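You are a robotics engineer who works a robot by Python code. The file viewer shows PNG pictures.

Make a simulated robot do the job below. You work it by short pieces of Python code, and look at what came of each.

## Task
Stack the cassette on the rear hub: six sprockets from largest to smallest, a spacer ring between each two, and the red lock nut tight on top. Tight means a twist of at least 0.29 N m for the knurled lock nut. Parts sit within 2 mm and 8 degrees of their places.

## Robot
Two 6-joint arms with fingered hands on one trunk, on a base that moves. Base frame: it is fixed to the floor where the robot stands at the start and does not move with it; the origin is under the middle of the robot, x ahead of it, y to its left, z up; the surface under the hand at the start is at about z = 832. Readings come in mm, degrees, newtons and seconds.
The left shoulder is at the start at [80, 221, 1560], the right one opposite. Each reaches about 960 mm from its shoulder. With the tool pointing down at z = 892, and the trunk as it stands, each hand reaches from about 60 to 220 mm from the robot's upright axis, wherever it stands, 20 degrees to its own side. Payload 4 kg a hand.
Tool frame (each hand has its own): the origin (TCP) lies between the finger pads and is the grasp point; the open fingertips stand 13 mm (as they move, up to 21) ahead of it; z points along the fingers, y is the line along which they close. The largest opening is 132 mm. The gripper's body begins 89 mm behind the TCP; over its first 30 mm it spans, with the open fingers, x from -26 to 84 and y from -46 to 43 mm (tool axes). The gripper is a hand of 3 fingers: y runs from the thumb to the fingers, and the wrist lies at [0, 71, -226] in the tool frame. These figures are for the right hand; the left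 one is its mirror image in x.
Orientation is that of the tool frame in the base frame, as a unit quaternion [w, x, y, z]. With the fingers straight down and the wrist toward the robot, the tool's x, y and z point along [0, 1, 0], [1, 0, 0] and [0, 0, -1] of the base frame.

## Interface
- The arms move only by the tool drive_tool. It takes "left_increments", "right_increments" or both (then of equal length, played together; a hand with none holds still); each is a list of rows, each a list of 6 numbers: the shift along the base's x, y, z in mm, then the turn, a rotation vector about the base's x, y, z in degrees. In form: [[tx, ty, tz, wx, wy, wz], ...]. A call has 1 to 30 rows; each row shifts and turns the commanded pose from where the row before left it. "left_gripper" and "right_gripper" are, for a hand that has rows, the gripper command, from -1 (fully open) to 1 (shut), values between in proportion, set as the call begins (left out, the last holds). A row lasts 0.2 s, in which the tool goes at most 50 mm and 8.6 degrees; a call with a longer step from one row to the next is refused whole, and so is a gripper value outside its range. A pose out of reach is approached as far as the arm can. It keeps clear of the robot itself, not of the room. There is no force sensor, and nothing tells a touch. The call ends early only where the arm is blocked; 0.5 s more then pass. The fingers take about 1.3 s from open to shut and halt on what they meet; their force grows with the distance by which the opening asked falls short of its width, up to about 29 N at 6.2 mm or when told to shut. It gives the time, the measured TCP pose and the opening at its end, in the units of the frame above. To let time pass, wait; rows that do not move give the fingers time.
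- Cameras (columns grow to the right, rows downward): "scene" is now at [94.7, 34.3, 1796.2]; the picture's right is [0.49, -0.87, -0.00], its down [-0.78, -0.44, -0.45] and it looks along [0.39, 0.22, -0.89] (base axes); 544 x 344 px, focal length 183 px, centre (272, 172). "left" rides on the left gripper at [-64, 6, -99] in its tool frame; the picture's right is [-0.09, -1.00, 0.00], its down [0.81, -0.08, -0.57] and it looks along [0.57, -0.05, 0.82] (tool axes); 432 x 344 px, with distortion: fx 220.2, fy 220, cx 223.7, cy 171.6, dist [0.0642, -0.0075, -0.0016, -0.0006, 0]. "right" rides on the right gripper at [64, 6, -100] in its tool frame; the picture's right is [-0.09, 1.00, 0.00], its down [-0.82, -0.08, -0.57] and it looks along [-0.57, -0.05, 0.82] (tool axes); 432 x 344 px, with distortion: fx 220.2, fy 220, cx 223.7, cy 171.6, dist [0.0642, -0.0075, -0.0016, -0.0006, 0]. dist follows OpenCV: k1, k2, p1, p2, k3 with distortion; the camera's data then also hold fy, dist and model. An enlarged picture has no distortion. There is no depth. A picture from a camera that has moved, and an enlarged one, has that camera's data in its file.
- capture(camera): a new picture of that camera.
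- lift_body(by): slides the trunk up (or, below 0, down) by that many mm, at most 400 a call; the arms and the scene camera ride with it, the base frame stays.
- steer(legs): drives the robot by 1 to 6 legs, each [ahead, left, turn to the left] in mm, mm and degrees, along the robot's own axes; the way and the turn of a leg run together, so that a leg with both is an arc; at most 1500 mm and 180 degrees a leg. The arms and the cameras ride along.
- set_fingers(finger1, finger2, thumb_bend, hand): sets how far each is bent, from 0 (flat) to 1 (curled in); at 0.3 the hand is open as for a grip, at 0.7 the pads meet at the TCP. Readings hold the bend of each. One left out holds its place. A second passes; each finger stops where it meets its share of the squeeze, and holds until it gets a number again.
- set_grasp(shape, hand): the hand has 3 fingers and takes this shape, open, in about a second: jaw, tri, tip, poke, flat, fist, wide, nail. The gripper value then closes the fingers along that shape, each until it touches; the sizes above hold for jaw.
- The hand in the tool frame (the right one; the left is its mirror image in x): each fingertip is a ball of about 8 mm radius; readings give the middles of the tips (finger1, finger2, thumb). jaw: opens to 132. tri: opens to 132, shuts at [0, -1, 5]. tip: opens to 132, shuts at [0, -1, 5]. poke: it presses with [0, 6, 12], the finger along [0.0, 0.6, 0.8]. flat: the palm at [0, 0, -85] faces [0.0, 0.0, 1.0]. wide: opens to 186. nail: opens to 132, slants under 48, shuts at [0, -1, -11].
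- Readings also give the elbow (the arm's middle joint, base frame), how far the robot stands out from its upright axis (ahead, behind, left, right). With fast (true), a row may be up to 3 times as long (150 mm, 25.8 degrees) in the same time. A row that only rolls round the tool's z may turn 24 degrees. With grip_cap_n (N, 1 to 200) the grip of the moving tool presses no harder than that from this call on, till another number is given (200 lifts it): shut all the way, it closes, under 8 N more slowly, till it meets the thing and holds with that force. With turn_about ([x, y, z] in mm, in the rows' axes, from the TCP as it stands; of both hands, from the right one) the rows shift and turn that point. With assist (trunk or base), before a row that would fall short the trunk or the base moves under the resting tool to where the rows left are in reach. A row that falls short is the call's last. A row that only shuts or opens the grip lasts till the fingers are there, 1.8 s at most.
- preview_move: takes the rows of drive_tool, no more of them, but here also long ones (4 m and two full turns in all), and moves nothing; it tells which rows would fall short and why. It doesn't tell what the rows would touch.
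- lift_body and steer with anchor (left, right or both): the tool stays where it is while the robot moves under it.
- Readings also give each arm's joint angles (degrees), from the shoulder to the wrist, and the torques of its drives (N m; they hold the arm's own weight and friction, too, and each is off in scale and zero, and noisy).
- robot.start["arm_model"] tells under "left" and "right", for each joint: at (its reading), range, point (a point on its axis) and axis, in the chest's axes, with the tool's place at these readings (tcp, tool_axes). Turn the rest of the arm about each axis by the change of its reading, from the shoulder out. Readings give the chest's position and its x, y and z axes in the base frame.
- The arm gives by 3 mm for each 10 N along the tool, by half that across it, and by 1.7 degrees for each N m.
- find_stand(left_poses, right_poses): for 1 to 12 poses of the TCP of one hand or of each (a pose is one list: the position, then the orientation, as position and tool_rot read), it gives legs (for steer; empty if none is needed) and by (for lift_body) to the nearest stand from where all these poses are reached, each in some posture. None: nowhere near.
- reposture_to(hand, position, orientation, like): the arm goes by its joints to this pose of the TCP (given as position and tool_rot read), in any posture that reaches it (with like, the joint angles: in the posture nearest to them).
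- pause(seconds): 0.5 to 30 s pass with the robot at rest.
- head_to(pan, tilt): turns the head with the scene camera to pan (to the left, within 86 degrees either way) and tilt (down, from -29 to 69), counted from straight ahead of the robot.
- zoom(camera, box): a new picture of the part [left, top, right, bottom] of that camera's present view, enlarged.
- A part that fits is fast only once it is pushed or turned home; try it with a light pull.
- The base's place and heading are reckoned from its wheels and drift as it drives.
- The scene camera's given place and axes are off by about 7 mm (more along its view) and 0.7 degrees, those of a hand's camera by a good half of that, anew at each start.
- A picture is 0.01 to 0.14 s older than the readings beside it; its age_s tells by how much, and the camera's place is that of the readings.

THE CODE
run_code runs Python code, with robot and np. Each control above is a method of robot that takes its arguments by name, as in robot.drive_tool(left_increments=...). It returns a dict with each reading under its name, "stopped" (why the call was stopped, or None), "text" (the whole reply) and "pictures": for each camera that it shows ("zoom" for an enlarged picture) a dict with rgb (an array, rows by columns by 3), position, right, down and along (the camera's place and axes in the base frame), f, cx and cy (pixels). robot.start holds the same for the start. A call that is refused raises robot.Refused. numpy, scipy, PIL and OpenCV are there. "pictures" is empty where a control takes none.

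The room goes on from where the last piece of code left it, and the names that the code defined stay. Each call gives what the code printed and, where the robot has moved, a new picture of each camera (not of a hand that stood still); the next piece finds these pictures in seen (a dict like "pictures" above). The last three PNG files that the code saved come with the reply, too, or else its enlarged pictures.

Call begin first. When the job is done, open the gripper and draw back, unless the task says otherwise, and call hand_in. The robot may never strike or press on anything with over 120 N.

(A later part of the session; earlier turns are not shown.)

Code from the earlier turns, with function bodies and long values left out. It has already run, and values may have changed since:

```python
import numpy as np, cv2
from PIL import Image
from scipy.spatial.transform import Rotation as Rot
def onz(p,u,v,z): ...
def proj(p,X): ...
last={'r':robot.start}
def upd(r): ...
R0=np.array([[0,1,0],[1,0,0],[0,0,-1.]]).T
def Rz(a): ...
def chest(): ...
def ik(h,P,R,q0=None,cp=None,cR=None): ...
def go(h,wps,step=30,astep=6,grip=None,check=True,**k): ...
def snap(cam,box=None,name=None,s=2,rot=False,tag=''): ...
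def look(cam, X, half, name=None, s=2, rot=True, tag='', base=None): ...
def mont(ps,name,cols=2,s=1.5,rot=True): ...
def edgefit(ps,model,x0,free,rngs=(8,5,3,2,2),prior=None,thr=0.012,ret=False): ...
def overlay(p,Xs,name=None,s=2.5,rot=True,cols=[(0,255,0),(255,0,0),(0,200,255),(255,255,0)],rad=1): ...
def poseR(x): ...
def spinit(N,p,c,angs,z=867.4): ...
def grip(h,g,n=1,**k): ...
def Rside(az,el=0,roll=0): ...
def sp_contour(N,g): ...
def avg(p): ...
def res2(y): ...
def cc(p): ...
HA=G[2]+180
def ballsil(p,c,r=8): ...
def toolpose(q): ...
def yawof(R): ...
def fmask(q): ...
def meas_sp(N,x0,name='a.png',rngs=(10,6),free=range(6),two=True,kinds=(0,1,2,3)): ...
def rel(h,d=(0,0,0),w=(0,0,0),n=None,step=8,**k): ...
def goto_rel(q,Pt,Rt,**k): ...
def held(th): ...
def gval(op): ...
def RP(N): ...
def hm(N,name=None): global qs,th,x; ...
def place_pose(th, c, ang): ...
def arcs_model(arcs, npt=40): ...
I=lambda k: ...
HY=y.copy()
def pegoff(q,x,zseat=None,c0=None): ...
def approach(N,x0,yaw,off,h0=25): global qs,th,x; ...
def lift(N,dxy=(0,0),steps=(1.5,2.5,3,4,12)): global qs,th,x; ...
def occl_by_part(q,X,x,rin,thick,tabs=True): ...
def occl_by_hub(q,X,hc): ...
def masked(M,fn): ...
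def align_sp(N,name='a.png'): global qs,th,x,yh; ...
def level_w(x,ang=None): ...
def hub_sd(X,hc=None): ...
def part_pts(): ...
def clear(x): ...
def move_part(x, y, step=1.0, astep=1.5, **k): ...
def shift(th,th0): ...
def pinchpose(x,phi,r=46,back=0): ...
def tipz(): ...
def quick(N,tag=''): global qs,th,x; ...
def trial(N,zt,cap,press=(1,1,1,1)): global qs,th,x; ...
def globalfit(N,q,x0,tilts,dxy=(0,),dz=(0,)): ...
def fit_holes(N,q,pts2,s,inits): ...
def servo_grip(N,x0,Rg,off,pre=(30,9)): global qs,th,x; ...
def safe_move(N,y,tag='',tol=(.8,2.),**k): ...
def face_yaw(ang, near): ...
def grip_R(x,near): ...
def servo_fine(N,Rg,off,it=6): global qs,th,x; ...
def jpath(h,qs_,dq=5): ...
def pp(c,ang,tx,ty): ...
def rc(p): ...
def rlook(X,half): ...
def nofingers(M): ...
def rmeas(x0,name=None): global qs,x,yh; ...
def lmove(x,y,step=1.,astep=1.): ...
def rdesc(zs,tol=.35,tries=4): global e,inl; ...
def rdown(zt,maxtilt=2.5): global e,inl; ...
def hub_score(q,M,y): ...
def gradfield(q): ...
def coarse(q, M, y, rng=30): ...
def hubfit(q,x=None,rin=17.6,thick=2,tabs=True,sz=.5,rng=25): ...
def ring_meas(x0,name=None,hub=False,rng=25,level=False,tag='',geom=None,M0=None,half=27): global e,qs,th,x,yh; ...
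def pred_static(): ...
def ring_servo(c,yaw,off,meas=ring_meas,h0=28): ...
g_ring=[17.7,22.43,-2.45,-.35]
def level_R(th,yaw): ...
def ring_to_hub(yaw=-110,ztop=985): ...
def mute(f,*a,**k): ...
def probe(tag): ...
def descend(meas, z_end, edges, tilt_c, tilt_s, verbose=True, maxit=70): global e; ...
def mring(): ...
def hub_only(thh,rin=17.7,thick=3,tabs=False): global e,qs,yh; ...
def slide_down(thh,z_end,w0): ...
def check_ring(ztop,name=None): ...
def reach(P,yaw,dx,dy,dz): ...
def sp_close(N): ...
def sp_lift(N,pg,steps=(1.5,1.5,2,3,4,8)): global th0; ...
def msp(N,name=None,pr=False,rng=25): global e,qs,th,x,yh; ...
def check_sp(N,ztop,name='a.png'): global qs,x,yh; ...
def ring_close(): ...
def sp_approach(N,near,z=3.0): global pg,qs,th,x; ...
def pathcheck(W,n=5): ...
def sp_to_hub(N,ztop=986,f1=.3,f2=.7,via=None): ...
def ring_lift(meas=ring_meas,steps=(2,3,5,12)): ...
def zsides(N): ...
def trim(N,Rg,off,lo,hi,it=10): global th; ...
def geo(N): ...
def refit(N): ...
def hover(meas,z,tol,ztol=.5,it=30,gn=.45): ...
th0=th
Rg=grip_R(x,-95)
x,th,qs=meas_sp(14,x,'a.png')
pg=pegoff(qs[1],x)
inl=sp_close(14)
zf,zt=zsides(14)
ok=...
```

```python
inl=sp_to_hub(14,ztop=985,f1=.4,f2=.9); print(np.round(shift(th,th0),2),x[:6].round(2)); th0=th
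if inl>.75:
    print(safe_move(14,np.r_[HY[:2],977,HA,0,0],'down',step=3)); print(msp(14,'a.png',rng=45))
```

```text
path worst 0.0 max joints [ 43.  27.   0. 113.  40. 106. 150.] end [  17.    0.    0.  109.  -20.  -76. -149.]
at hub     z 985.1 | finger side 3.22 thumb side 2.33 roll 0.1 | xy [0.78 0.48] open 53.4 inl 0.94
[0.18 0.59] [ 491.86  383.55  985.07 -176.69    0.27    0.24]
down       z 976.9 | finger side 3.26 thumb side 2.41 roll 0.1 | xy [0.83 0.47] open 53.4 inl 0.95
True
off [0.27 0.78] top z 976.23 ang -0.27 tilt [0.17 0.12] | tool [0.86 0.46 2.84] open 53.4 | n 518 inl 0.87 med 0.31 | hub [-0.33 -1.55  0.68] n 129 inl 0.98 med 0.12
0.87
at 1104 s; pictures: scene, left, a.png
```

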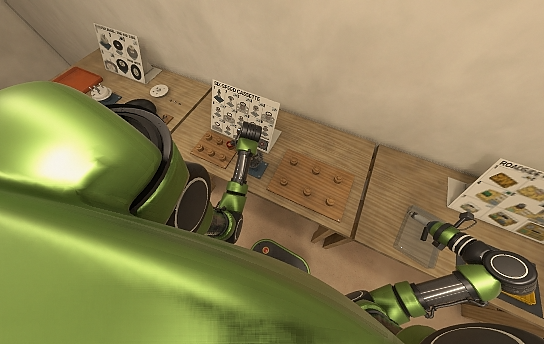

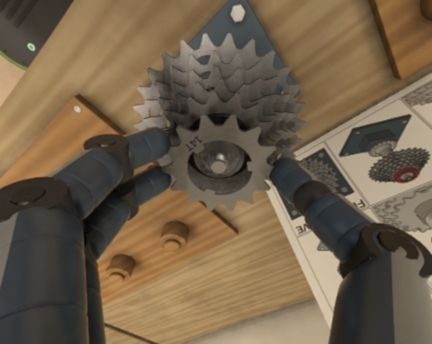

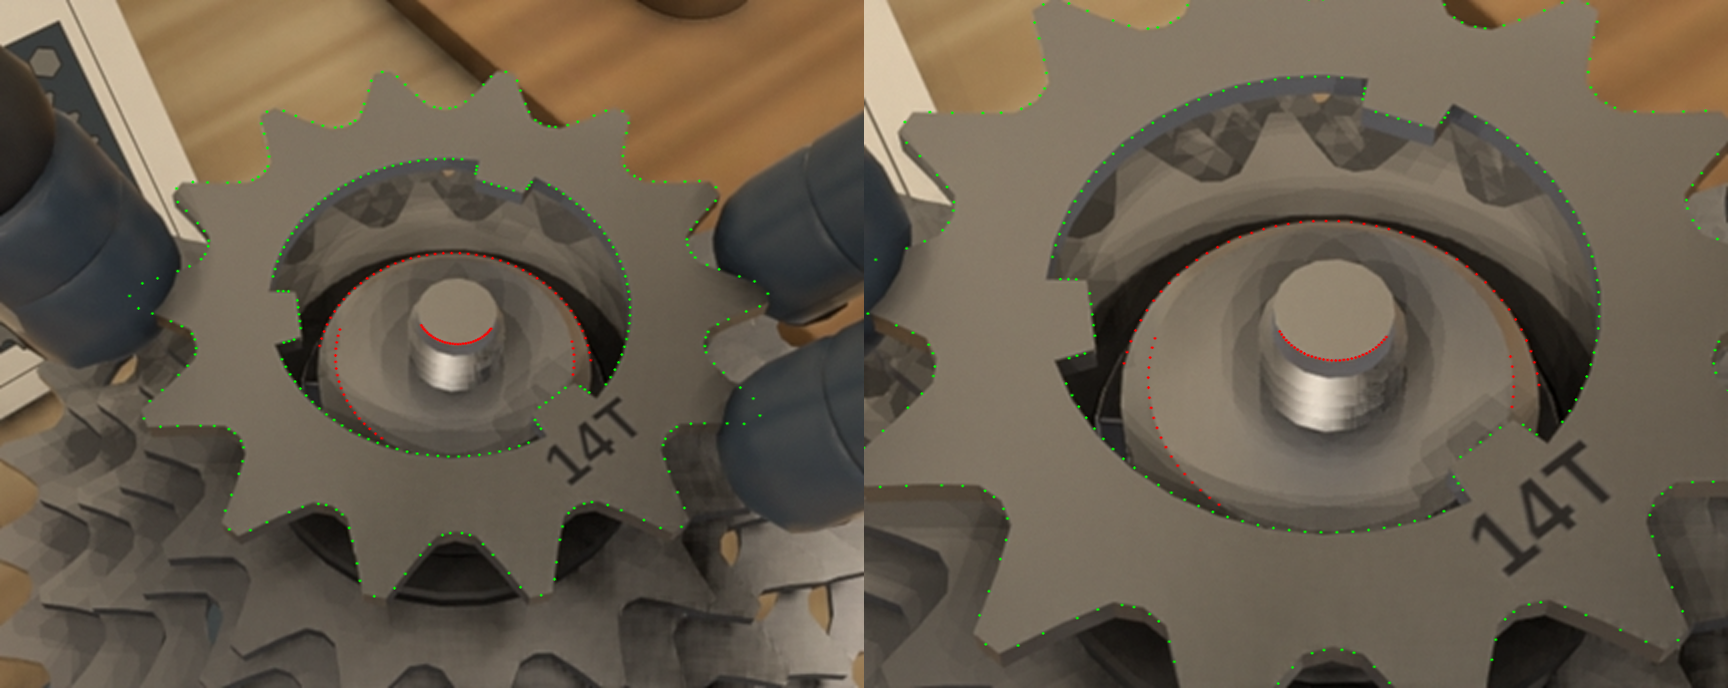

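```python
HY[:2]=yh[:2]; HC=HY[:2].copy()
res=descend(lambda:msp(14)+.05,961.8,[(965.1,.42)],1.2,3.,maxit=45); print(res)
if res=='done': print(hover(lambda:msp(14),961.1,.3,.6,it=16))
msp(14,'a.png')
```

```text
0 off  0.28  0.77 z 976.21 | hand shift 0.00 tilt 0.0 | inl 0.91 open 53.4
 1 off -1.03 -2.51 z 974.49 | hand shift 0.13 tilt 0.1 | inl 0.92 open 53.4
 2 off -0.24 -1.73 z 972.74 | hand shift 0.07 tilt 0.0 | inl 0.94 open 53.4
 3 off -0.68 -0.11 z 969.06 | hand shift 0.02 tilt 0.0 | inl 0.97 open 53.4
 4 off  0.58  0.32 z 967.94 | hand shift 0.02 tilt 0.0 | inl 0.96 open 53.4
 5 off  0.14  0.87 z 966.02 | hand shift 0.02 tilt 0.1 | inl 0.96 open 53.4
 6 off  0.25  0.21 z 966.35 | hand shift 0.04 tilt 0.1 | inl 0.97 open 53.4
 7 off  0.54 -0.24 z 966.01 | hand shift 0.02 tilt 0.1 | inl 0.96 open 53.4
 8 off  0.54 -0.42 z 965.81 | hand shift 0.02 tilt 0.1 | inl 0.97 open 53.4
 9 off  0.03 -0.17 z 966.89 | hand shift 0.01 tilt 0.1 | inl 0.96 open 53.4
10 off -1.01 -0.11 z 966.36 | hand shift 0.02 tilt 0.0 | inl 0.98 open 53.4
11 off -0.47 -0.32 z 966.65 | hand shift 0.03 tilt 0.0 | inl 0.97 open 53.4
12 off  0.14  0.21 z 966.15 | hand shift 0.02 tilt 0.1 | inl 0.96 open 53.4
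13 off  0.33  0.44 z 965.92 | hand shift 0.02 tilt 0.1 | inl 0.97 open 53.4
14 off  0.30  0.43 z 965.99 | hand shift 0.02 tilt 0.1 | inl 0.96 open 53.4
15 off  0.35  0.34 z 965.92 | hand shift 0.02 tilt 0.1 | inl 0.97 open 53.4
16 off  0.53 -0.16 z 965.34 | hand shift 0.02 tilt 0.1 | inl 0.96 open 53.4
17 off -0.60 -0.38 z 965.63 | hand shift 0.04 tilt 0.1 | inl 0.95 open 53.4
18 off -0.73 -0.37 z 965.65 | hand shift 0.03 tilt 0.1 | inl 0.95 open 53.4
19 off -0.07 -0.42 z 965.95 | hand shift 0.02 tilt 0.0 | inl 0.97 open 53.4
20 off  0.22 -0.47 z 965.99 | hand shift 0.03 tilt 0.0 | inl 0.97 open 53.4
21 off -0.21 -0.11 z 966.39 | hand shift 0.02 tilt 0.0 | inl 0.96 open 53.4
22 off -0.45  0.07 z 966.58 | hand shift 0.03 tilt 0.1 | inl 0.95 open 53.4
23 off -0.49  0.09 z 966.62 | hand shift 0.03 tilt 0.1 | inl 0.96 open 53.4
24 off  0.25  0.01 z 966.04 | hand shift 0.05 tilt 0.1 | inl 0.95 open 53.4
25 off  0.42  0.18 z 965.48 | hand shift 0.05 tilt 0.1 | inl 0.96 open 53.4
26 off  0.22  0.32 z 965.28 | hand shift 0.02 tilt 0.1 | inl 0.94 open 53.4
27 off  0.16  0.29 z 965.26 | hand shift 0.02 tilt 0.1 | inl 0.96 open 53.4
28 off -0.01  0.18 z 965.08 | hand shift 0.03 tilt 0.1 | inl 0.96 open 53.4
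29 off -0.34  0.35 z 963.48 | hand shift 0.02 tilt 0.1 | inl 0.96 open 53.4
30 off -0.04  0.58 z 961.46 | hand shift 0.06 tilt 0.2 | inl 0.99 open 53.4
done
 0 off -0.04  0.58 z 961.46 | shift 0.00 tilt 0.0 | world tilt [ 0.2 -0.1] inl 0.94 open 53.4
 1 off  0.10  0.66 z 961.13 | shift 0.15 tilt 0.5 | world tilt [-0.1 -0.4] inl 0.95 open 53.4
 2 off -0.74  0.11 z 961.34 | shift 0.02 tilt 0.2 | world tilt [0.3 0.1] inl 0.94 open 53.4
 3 off -0.21 -0.19 z 960.62 | shift 0.04 tilt 0.2 | world tilt [0.3 0.1] inl 0.93 open 53.4
True
off [-0.21 -0.18] top z 960.62 ang -0.25 tilt [0.3  0.12] | tool [0.89 0.44 2.86] open 53.4 | n 462 inl 0.92 med 0.23 | hub [0.34 1.61 0.19] n 183 inl 0.98 med 0.13
at 1122 s; pictures: scene, left, a.png
```

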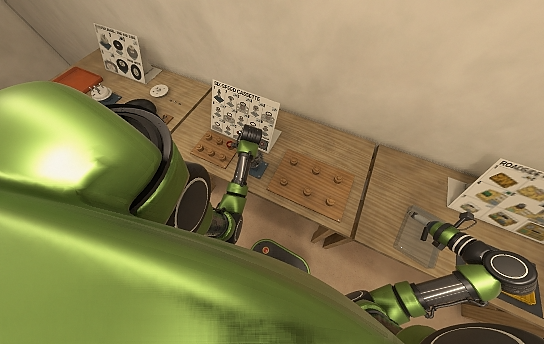

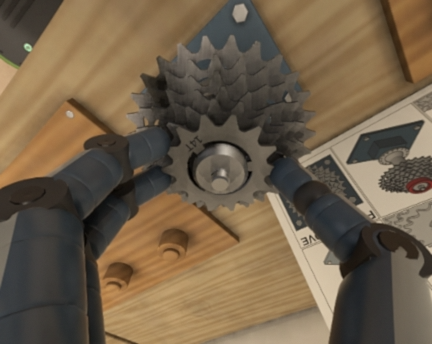

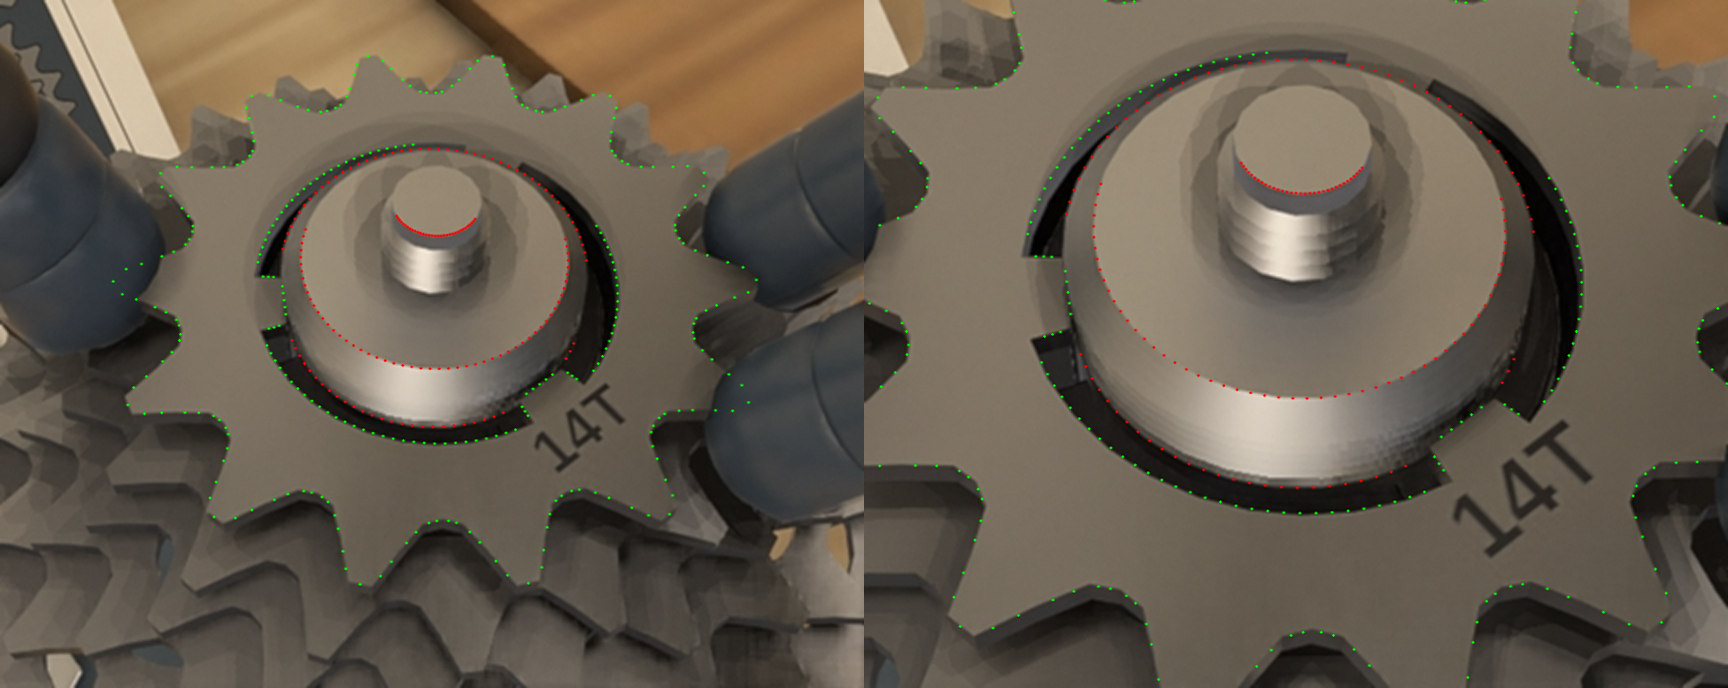

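```python
grip('left',gval(2*RP(14)+14),2); upd(robot.pause(seconds=.6))
rel('left',[0,0,18],step=5)
check_sp(14,955.4)
```

```text
-0.07686790809732824 open 70.1 [[-12.8, 43.0, 4.7], [12.8, 43.4, 4.7], [0.2, -44.0, 3.4]] [0.49, 0.49, 0.49]
sp 14 off [ 0.07 -0.06] top 955.77 (abs 956.26) ang 0.1 tilt [ 0.01 -0.03] n 509 inl 0.97 med 0.12 | hub [0.65 0.84 0.48] n 196 inl 0.99 med 0.10
at 1126 s; pictures: scene, left, a.png
```

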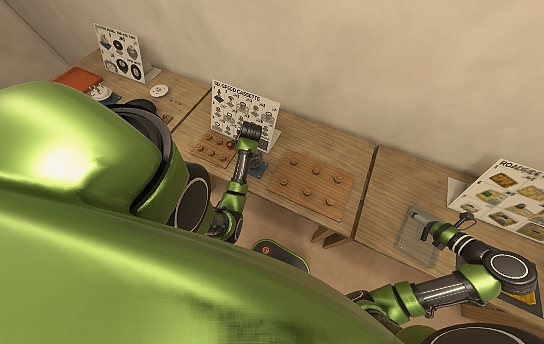

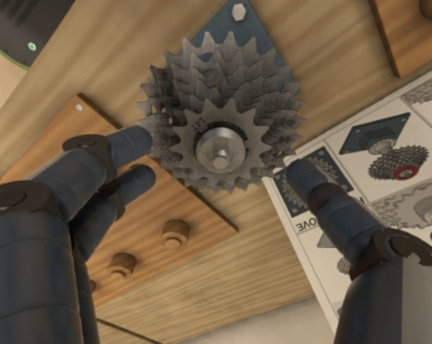

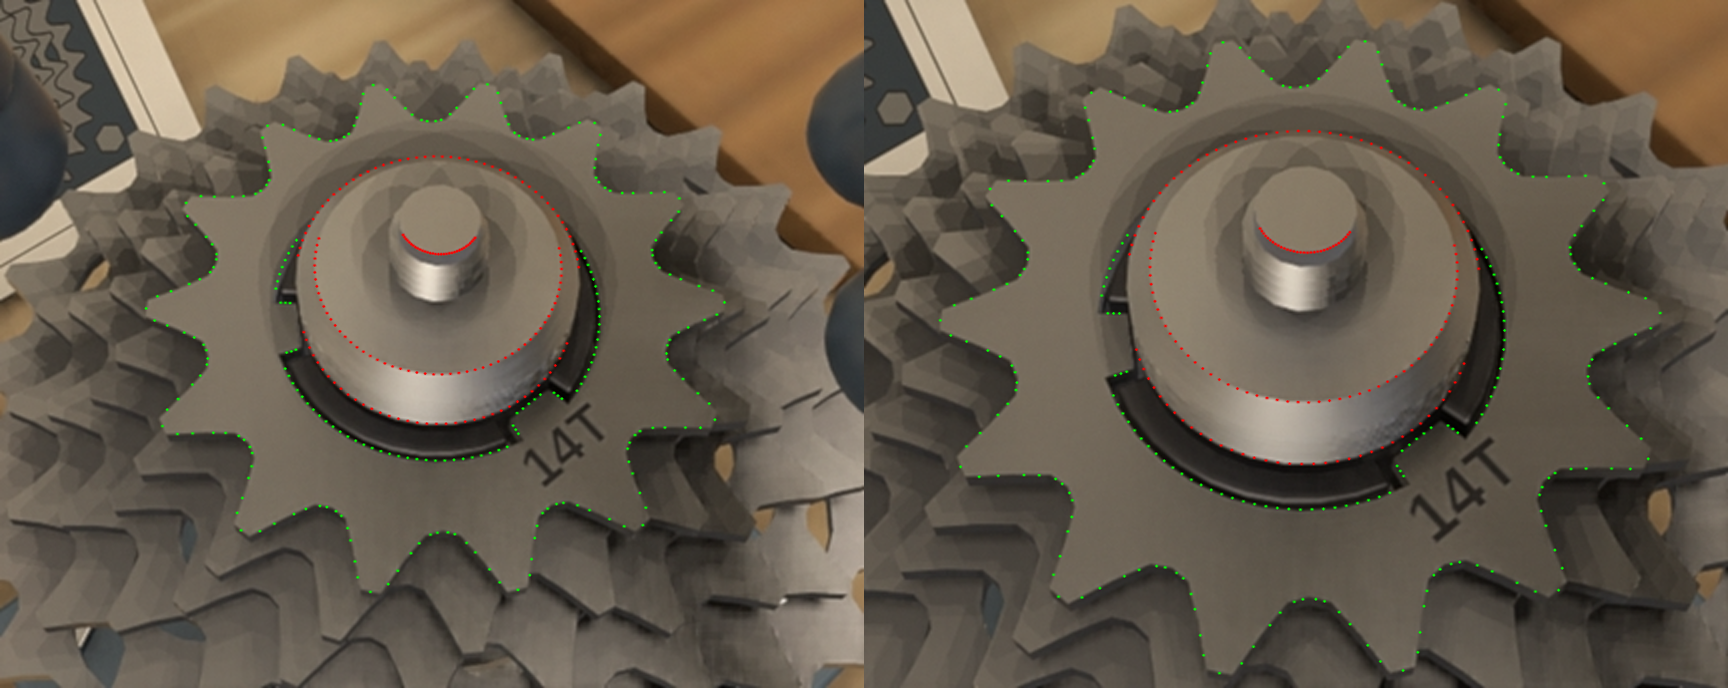

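```python
ZTOP=955.7; HY[:2]=yh[:2]; HC=HY[:2].copy()
rel('left',[0,0,28],step=10)
cp0,cR0=chest(); q_now=np.array(last['r']['left_joint angles']); print(cp0,last['r']['robot x, y, heading'])
by0=last['r']['robot x, y, heading'][1]
for dx in (0,-40):
 for by in (130,190):
  for dz in (0,50,75):
    q=q_now.copy(); s='dx %d y %d dz %d: '%(dx,by,dz); L=[]
    for yw in range(-170,171,20):
        q,err=ik('left',[493,385,963],Rz(yw)@R0,q,cp0+[dx,by-by0,dz],cR0); L.append('%d'%q[5] if err<.5 else 'x')
    errs=[reach([537.7,578,868],yw,dx,by-by0,dz) for yw in (-80,-50)]
    print(s,' '.join(L),'| nut',[(round(a),round(b[3])) for a,b in errs])
```

```text
[  15.2    9.2 1511.1] [11.0, 8.6, -0.1]
dx 0 y 130 dz 0:  x -70 -80 -92 -104 x x x x x x x x -110 -98 -85 -74 -67 | nut [(0, 67), (0, 56)]
dx 0 y 130 dz 50:  x -62 -73 -85 -98 -109 x x x x x x -114 -103 -91 -79 -67 -59 | nut [(0, 53), (0, 39)]
dx 0 y 130 dz 75:  x -58 -69 -82 -94 -106 x x x x x x -111 -100 -88 -75 -63 -55 | nut [(0, 44), (0, 21)]
dx 0 y 190 dz 0:  -66 -74 -85 -97 -109 x x x x x x x x -105 -92 -80 -71 -65 | nut [(0, 71), (0, 61)]
dx 0 y 190 dz 50:  -58 -66 -78 -90 -103 -114 x x x x x x -110 -98 -86 -73 -63 -57 | nut [(0, 58), (0, 46)]
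dx 0 y 190 dz 75:  -54 -63 -74 -87 -99 -110 x x x x x x -106 -95 -83 -70 -59 -53 | nut [(0, 50), (0, 35)]
dx -40 y 130 dz 0:  x -70 -79 -90 -102 -114 x x x x x x x -108 -96 -84 -73 -66 | nut [(0, 55), (0, 40)]
dx -40 y 130 dz 50:  -57 -62 -72 -84 -96 -107 x x x x x x -112 -101 -89 -77 -66 -58 | nut [(0, 38), (7, 12)]
dx -40 y 130 dz 75:  -52 -58 -68 -81 -93 -104 -113 x x x x x -108 -98 -86 -74 -62 -54 | nut [(0, 19), (18, 12)]
dx -40 y 190 dz 0:  -66 -73 -83 -95 -107 x x x x x x x -114 -103 -91 -80 -70 -65 | nut [(0, 60), (0, 47)]
dx -40 y 190 dz 50:  -58 -65 -77 -89 -101 -111 x x x x x x -108 -97 -85 -73 -62 -57 | nut [(0, 45), (0, 22)]
dx -40 y 190 dz 75:  -54 -62 -73 -86 -97 -108 x x x x x -114 -105 -94 -81 -69 -59 -53 | nut [(0, 33), (10, 12)]
at 1127 s; pictures: scene, left
```

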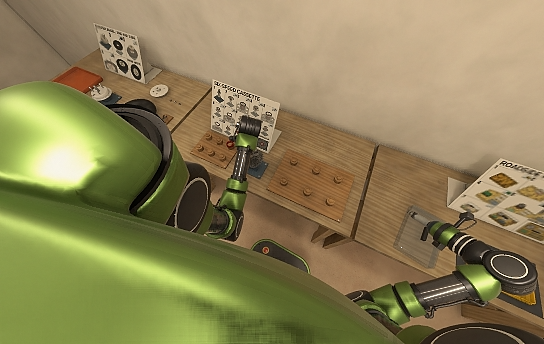

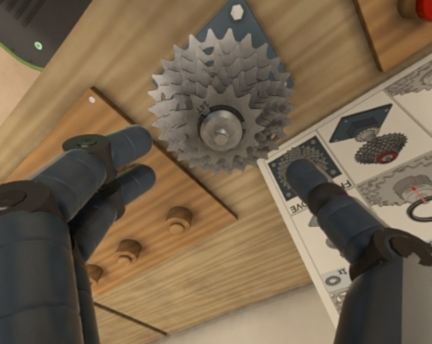

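```python
r=upd(robot.lift_body(by=62)); print(r['chest position'])
r=upd(robot.steer(legs=[[-30,172,0.1]])); print(r['robot x, y, heading'],r['stopped'],r['left_position'],r['right_position'],r['chest position'])
grip('left',gval(75),1,grip_cap_n=10)
W=[([500,570,1000],Rz(-95)@R0)]
assert pathcheck(W)<1
r=go('left',W,step=16,astep=5); assert r is not None
p=robot.capture(camera='left')['pictures']['left']
Image.fromarray(cv2.resize(np.ascontiguousarray(p['rgb'][::-1,::-1]),None,fx=2.5,fy=2.5,interpolation=cv2.INTER_CUBIC)).save('b.png')
```

```text
[13.6, 8.5, 1572.2]
[-15.1, 180.9, -0.0] None [462.8, 557.4, 1073.7] [451.3, -190.6, 1160.8] [-13.3, 177.1, 1572.4]
-0.13636363636363646 open 73.5 [[-11.9, 45.0, 4.9], [12.7, 44.8, 4.6], [-0.6, -45.6, 4.2]] [0.48, 0.48, 0.48]
path worst 0.0 max joints [ 15.  10.   0. 108.  38.  86. 142.] end [  12.   10.    0.   89.  -38.  -86. -109.]
at 1133 s; pictures: scene, right, left, b.png
```

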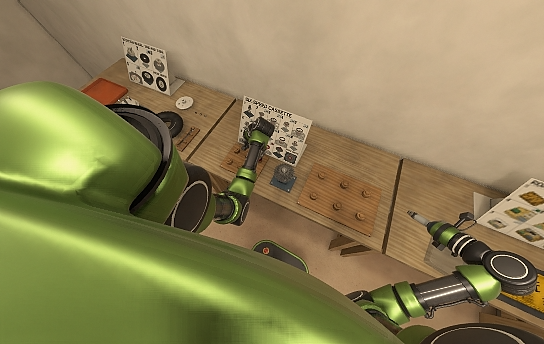

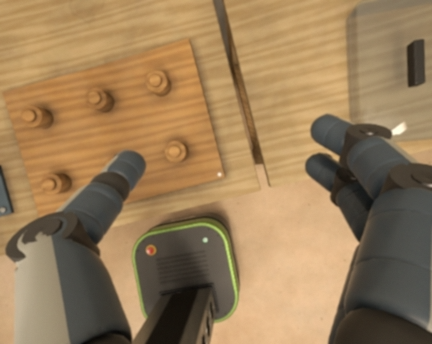

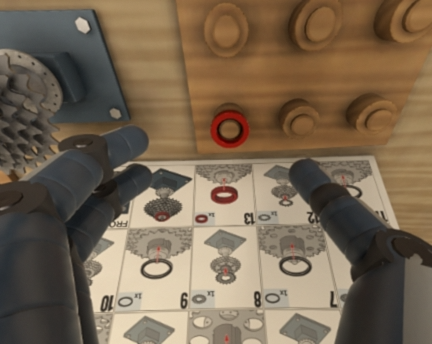

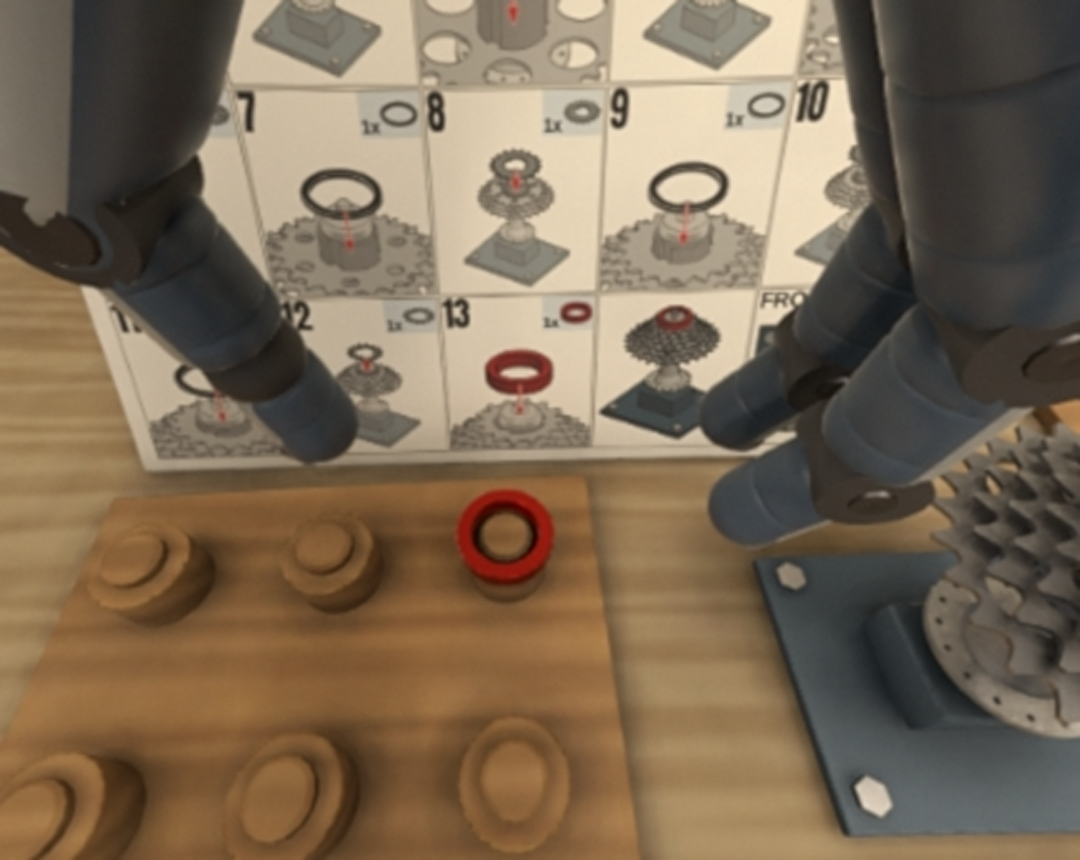

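```python
z1=snap('left',[150,160,260,235],None,2,True)
Rg=Rz(-85)@R0
r=go('left',[([537.7,578,915],Rg)],step=14,astep=5); assert r is not None
n1=fmask(cc(look('left',[537.7,578,868],30)))
rel('left',[0,0,-25],step=6)
n2=fmask(cc(look('left',[537.7,578,868],30)))
mont([z1,n1,n2],'a.png',2,2,True)
print(g_ring)
```

```text
[17.7, 22.43, -2.45, -0.35]
at 1136 s; pictures: scene, left, a.png
```

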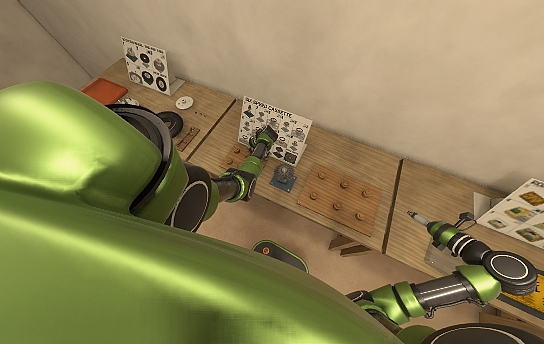

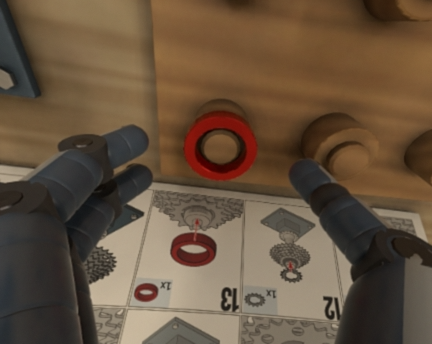

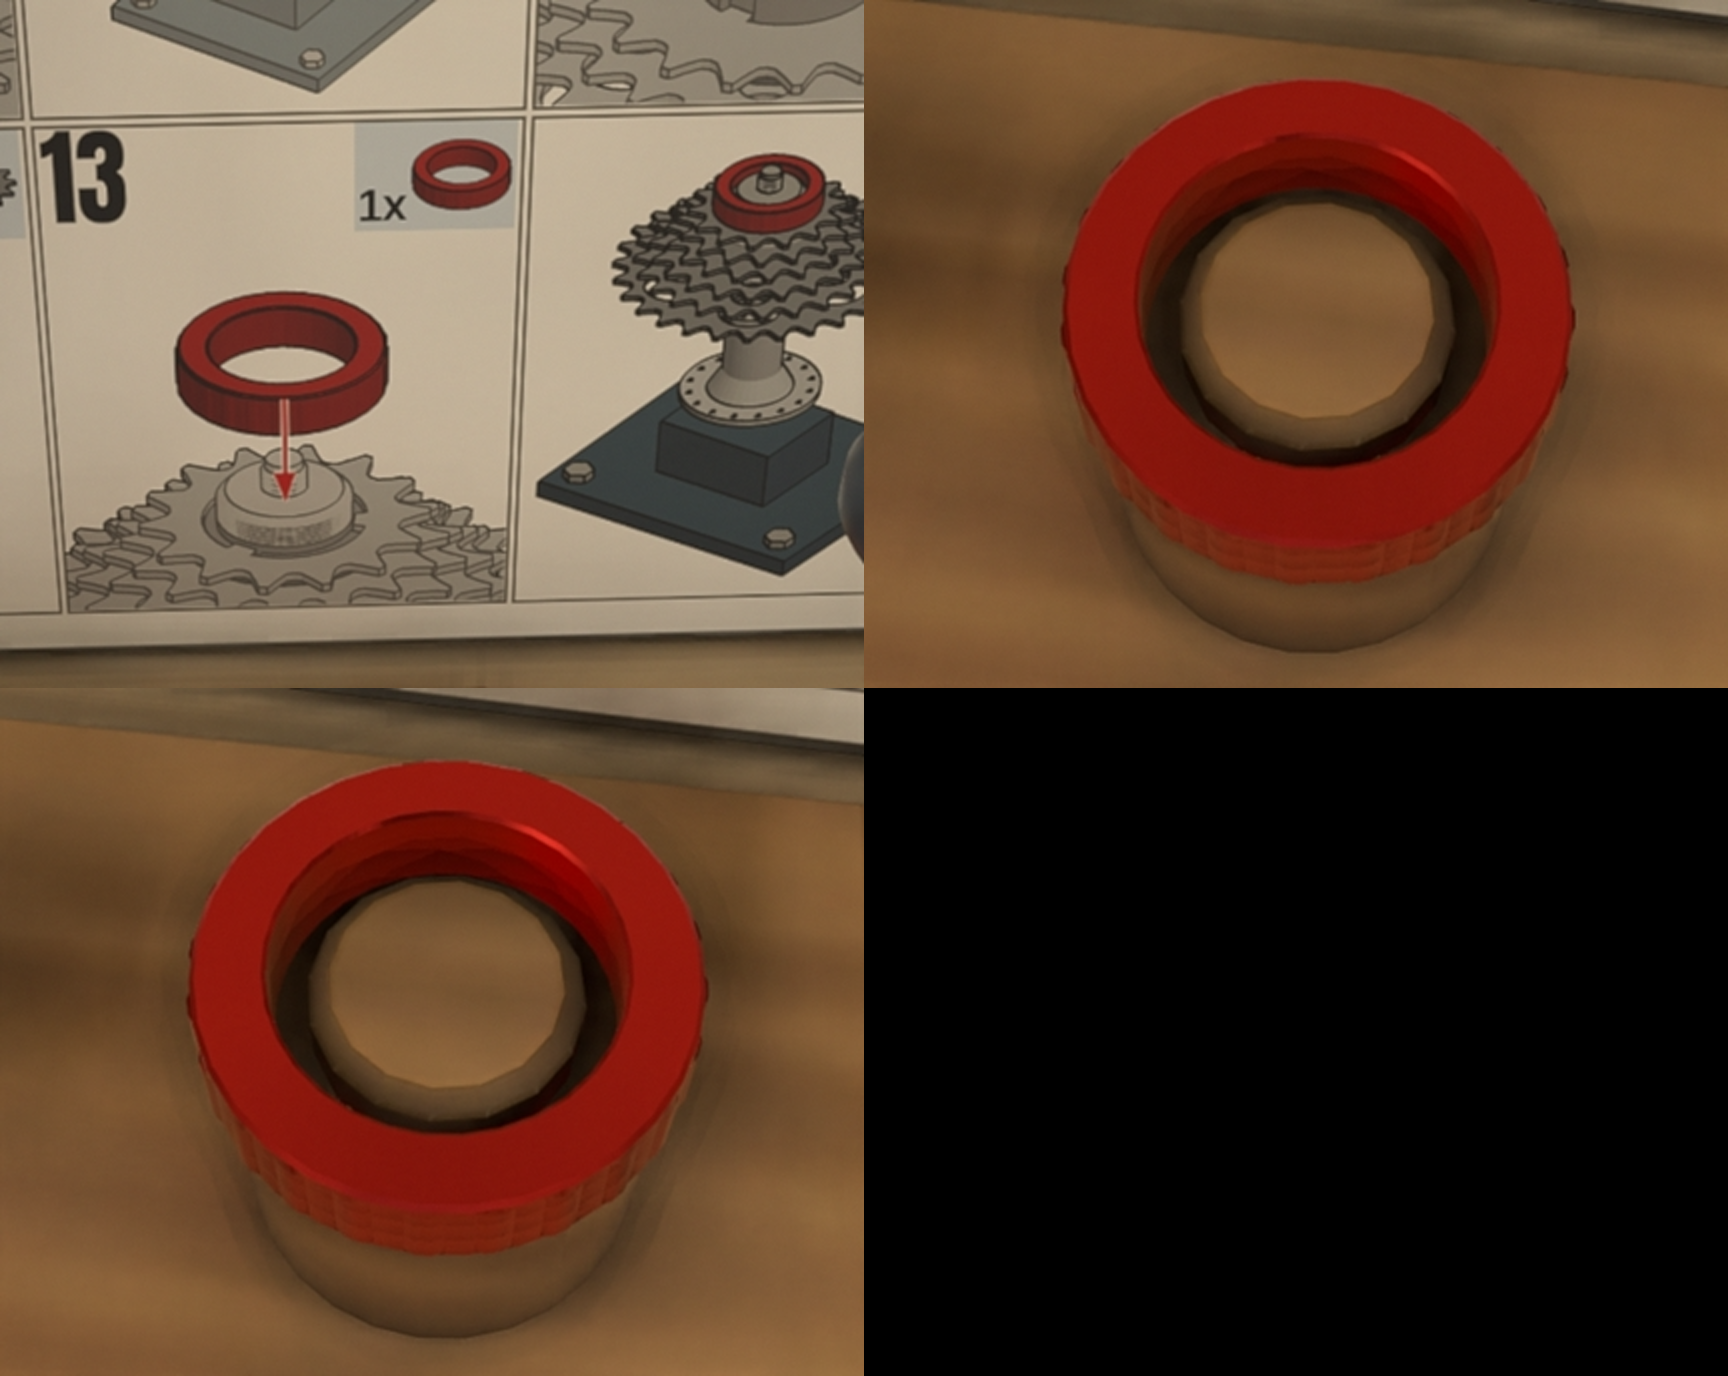

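```python
I=lambda k:('i',k)
NM=arcs_model([(I(7),-.4,100,260),(I(6),-.2,-75,75),(I(6),I(8),125,235),(I(7),I(9),-55,55)])
res_=[]
for q in (n1,n2):
    y0=np.r_[537.7,578,869.5,0,0,0,15.3,21.7,-8.6,-8.2]
    y=coarse(q,NM,y0,30)
    y,info=edgefit([q],NM,y,[0,1,6,7,8,9],(12,8,5,3,2),thr=.01); print(y.round(2),info); res_.append(y)
mont([overlay(q,[NM(y,q,None)[0]],None,2,rad=.8) for q,y in zip((n1,n2),res_)],'a.png',2,2,False)
y,info=edgefit([n1,n2],NM,res_[1],[0,1,2,6,7,8,9],(8,5,3,2),thr=.01); print(y.round(2),info)
```

```text
[537.78 577.58 869.5    0.     0.     0.    15.27  21.43  -9.59 -10.88] n 115 inl 0.80 med 0.26
[538.48 578.43 869.5    0.     0.     0.    15.31  21.29 -10.28 -11.26] n 114 inl 0.81 med 0.27
[534.14 577.56 876.58   0.     0.     0.    14.01  20.28  -8.53  -8.78] n 189 inl 0.62 med 0.55
at 1136 s; pictures: a.png
```

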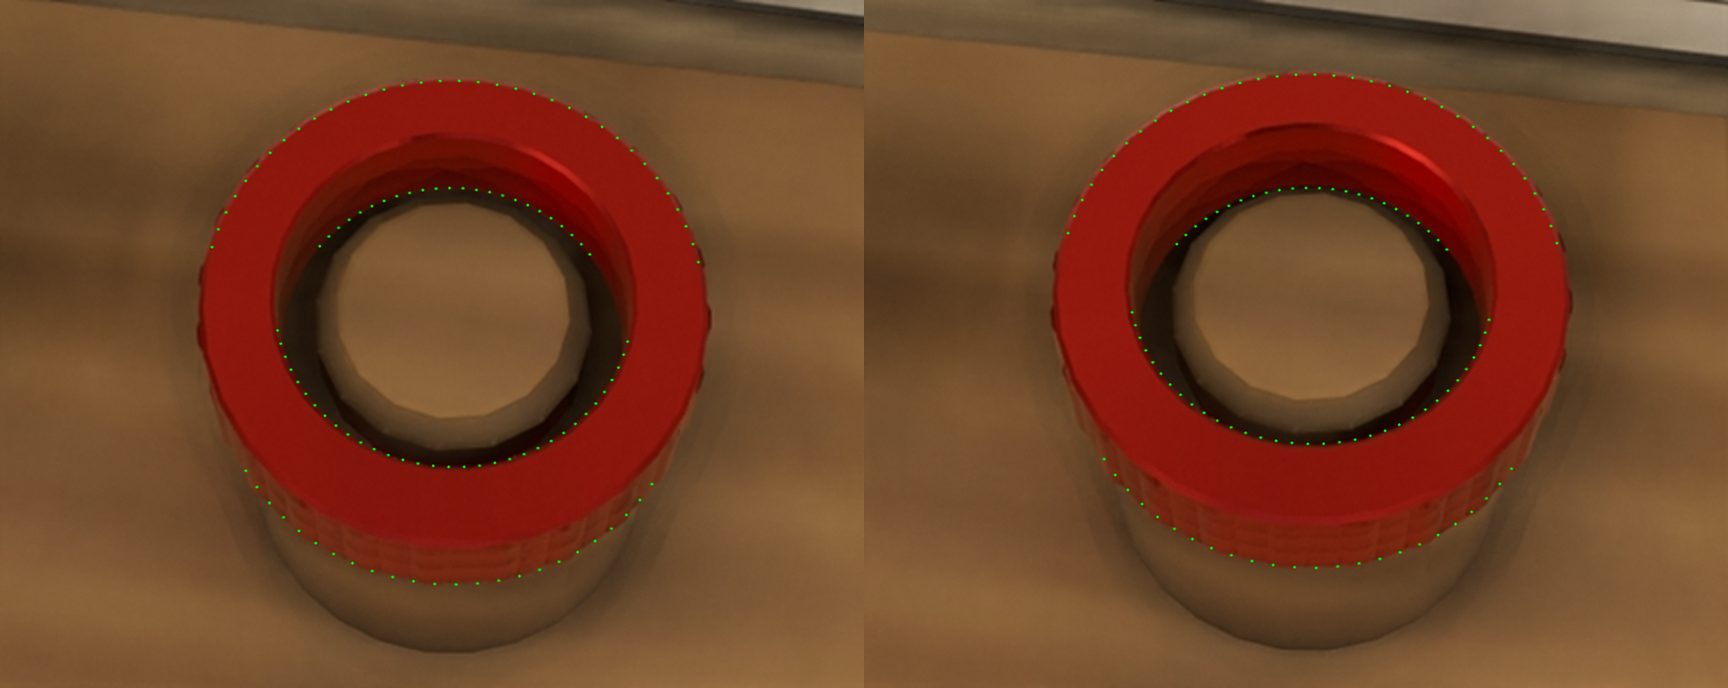

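```python
G=[]
for q,y in zip((n1,n2),res_):
    y=y.copy(); y[:3]=onz(q,*proj(q,y[:3])[0],870.5)
    y,info=edgefit([q],NM,y,[0,1,6,7,8,9],(5,3,2),thr=.01); print(y.round(2),info); G.append(y)
g_nut=list(np.mean(G,0)[6:]); NUT=np.r_[np.mean(G,0)[:2],870.5]; print(np.round(g_nut,2))
def nut_meas(x0,name=None,hub=False,rng=25,level=False,tag=''):
    return ring_meas(x0,name,hub,rng,level,tag,geom=g_nut,M0=NM,half=29)
grip('left',gval(62),1,grip_cap_n=10)
print(ring_servo(NUT,-85,[.2,1.2,1.0],meas=nut_meas,h0=22))
nut_meas(x,'a.png',level=True)
```

```text
[537.31 577.51 870.5    0.     0.     0.    15.15  21.28  -9.51 -10.78] n 115 inl 0.80 med 0.28
[537.91 578.34 870.5    0.     0.     0.    15.17  21.11 -10.2  -11.15] n 114 inl 0.80 med 0.28
[ 15.16  21.19  -9.85 -10.97]
0.06060606060606055 open 61.5 [[-12.4, 38.9, 4.5], [12.2, 38.7, 6.0], [-0.3, -39.5, 4.3]] [0.52, 0.51, 0.51]
above   at [537.63 577.72 871.27] tilt [0. 0.] | tool [ 0.73  0.31 23.07] [-0.1  0.1] open 61.8 n 115 inl 0.77 med 0.37
 move [  0.51   0.98 -14.07] [-0.12  0.12 -0.03]
near    at [537.99 577.5  869.89] tilt [0. 0.] | tool [-0.03  0.66  8.43] [-0. -0.] open 61.8 n 115 inl 0.69 med 0.42
Traceback (most recent call last):
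  File "code185", line 9, in <module>
    print(ring_servo(NUT,-85,[.2,1.2,1.0],meas=nut_meas,h0=22))
          ~~~~~~~~~~^^^^^^^^^^^^^^^^^^^^^^^^^^^^^^^^^^^^^^^^^^
  File "code96", line 29, in ring_servo
    goto_rel(qs[0],x[:3]-Rg@off+[0,0,8],Rg,step=5); assert meas(x,level=True,tag='near')>.7
                                                           ^^^^^^^^^^^^^^^^^^^^^^^^^^^^^^^^
AssertionError
at 1139 s; pictures: scene, left, 3767_zoom.png, 3770_zoom.png
```

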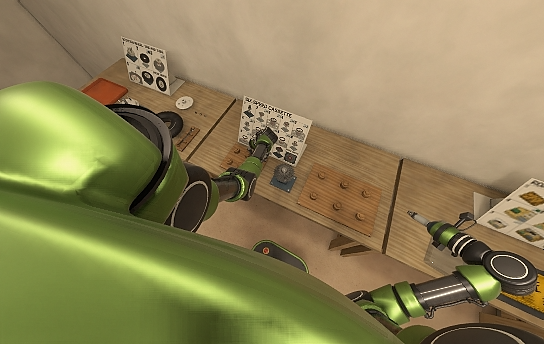

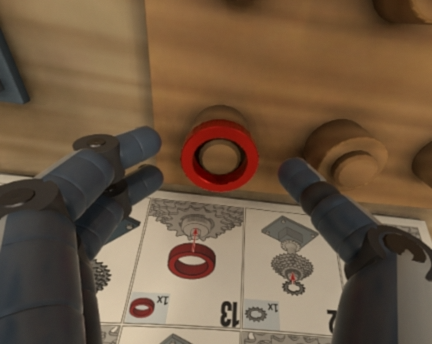

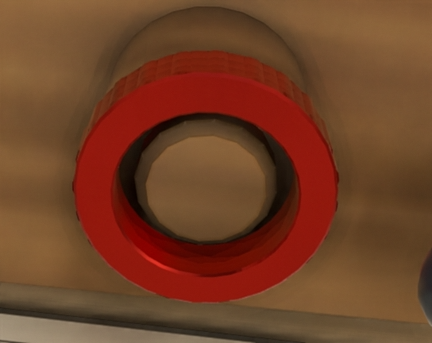

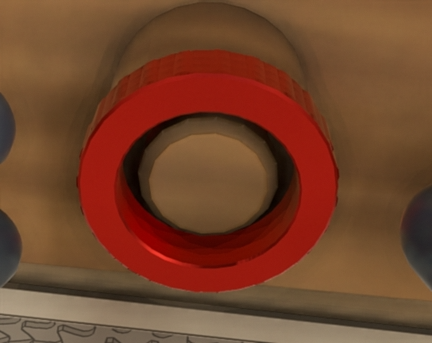

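```python
NM=arcs_model([(I(7),-.4,105,255),(I(6),-.2,-80,80),(I(6),I(8),118,242),(I(10),I(9),-58,58),(I(11),0,110,250),(I(12),0,-65,65)])
n3=fmask(cc(look('left',x[:3],29))); G=[]
for q in (n1,n2,n3):
    y=np.r_[537.7,577.8,870.5,0,0,0,15.16,21.2,-9.85,-9.6,21.7,15.6,20.9]; y=coarse(q,NM,y,12)
    y,info=edgefit([q],NM,y,[0,1,6,7,8,9,10,11,12],(6,4,3,2),thr=.01); print(y.round(2),info); G.append(y)
overlay(n3,[NM(G[2],n3,None)[0]],'a.png',3,rad=.9);
```

```text
[537.26 577.5  870.5    0.     0.     0.    15.12  21.32  -9.35  -9.32  21.57  15.01  21.59] n 179 inl 0.86 med 0.25
[537.83 578.32 870.5    0.     0.     0.    15.13  21.15 -10.1   -9.5   21.57  15.48  21.7 ] n 173 inl 0.84 med 0.29
[537.59 577.44 870.5    0.     0.     0.    15.08  21.11  -9.98  -9.6   21.42  15.45  21.67] n 173 inl 0.82 med 0.27
at 1139 s; pictures: a.png
```

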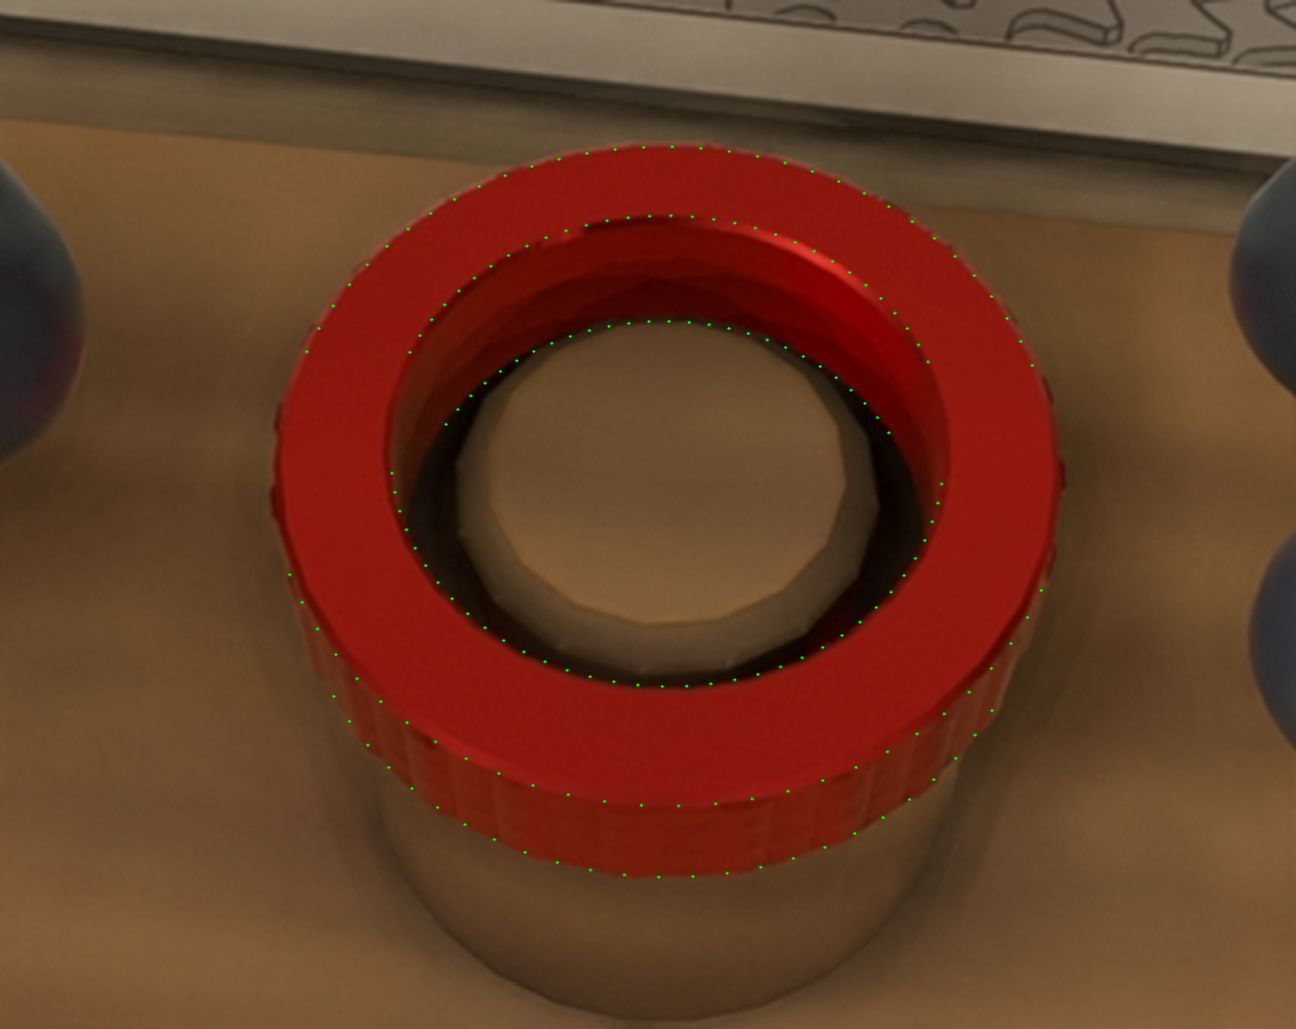

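```python
g_nut=list(np.mean(G[1:],0)[6:]); print(np.round(g_nut,2))
def nut_meas(x0,name=None,hub=False,rng=25,level=False,tag=''):
    return ring_meas(x0,name,hub,rng,level,tag,geom=g_nut,M0=NM,half=29)+.1
Rg=Rz(-85)@R0; off=np.array([.2,1.2,1.0]); nut_meas(x,level=True)
for k in range(8):
    d=th[0]-off
    if abs(d[2])<.6 and np.abs(d[:2]).max()<.9: break
    P,R=toolpose(qs[0]); gn=1 if k<1 else .6
    rel('left',(x[:3]-Rg@off-P)*gn,Rot.from_matrix(Rg@R.T).as_rotvec(degrees=True)*gn,step=2)
    assert nut_meas(x,level=True,tag='servo')>.7
grip('left',gval(49),1,grip_cap_n=12); upd(robot.pause(seconds=.5))
grip('left',gval(33),2,grip_cap_n=12); upd(robot.pause(seconds=.6))
if nut_meas(x,None,tag='closed')>.7: print(ring_lift(nut_meas,(2,3,5,12)))
nut_meas(held(th),'a.png',rng=15)
```

```text
[ 15.11  21.13 -10.04  -9.55  21.49  15.46  21.68]
        at [537.67 577.46 870.37] tilt [0. 0.] | tool [-0.36  0.67  7.95] [-0. -0.] open 61.8 n 172 inl 0.83 med 0.28
servo   at [536.47 578.01 870.6 ] tilt [0. 0.] | tool [1.05 1.32 1.31] [-0.   0.1] open 61.8 n 165 inl 0.79 med 0.32
0.25757575757575757 open 49.2 [[-12.2, 32.5, 5.3], [12.2, 31.8, 5.2], [-0.2, -32.7, 4.4]] [0.56, 0.55, 0.55]
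0.5 open 38.2 [[-11.6, 25.8, 4.3], [11.7, 27.0, 4.3], [0.1, -27.0, 3.6]] [0.59, 0.59, 0.59]
closed  at [536.58 577.89 871.  ] tilt [ 0.9 -0.8] | tool [1.2  1.44 0.66] [ 0.8 -0.8] open 37.2 n 160 inl 0.84 med 0.30
lift    at [538.02 577.98 872.47] tilt [ 0.8 -1. ] | tool [1.25 1.41 0.75] [ 1.1 -0.7] open 37.2 n 161 inl 0.86 med 0.28
lift    at [536.94 578.06 876.26] tilt [ 1. -1.] | tool [1.22 1.45 0.71] [ 1.1 -0.8] open 37.2 n 163 inl 0.71 med 0.32
lift    at [537.71 579.64 881.53] tilt [ 0.9 -1.3] | tool [1.22 1.43 0.72] [ 1.2 -0.7] open 37.2 n 164 inl 0.72 med 0.33
lift    at [538.7  577.45 893.18] tilt [ 1.4 -2.4] | tool [1.34 1.43 1.08] [ 2.5 -1.1] open 37.2 n 161 inl 0.68 med 0.43
True
        at [538.71 577.45 893.17] tilt [ 1.4 -2.4] | tool [1.35 1.43 1.09] [ 2.5 -1.1] open 37.2 n 161 inl 0.68 med 0.44
at 1147 s; pictures: scene, left, a.png
```

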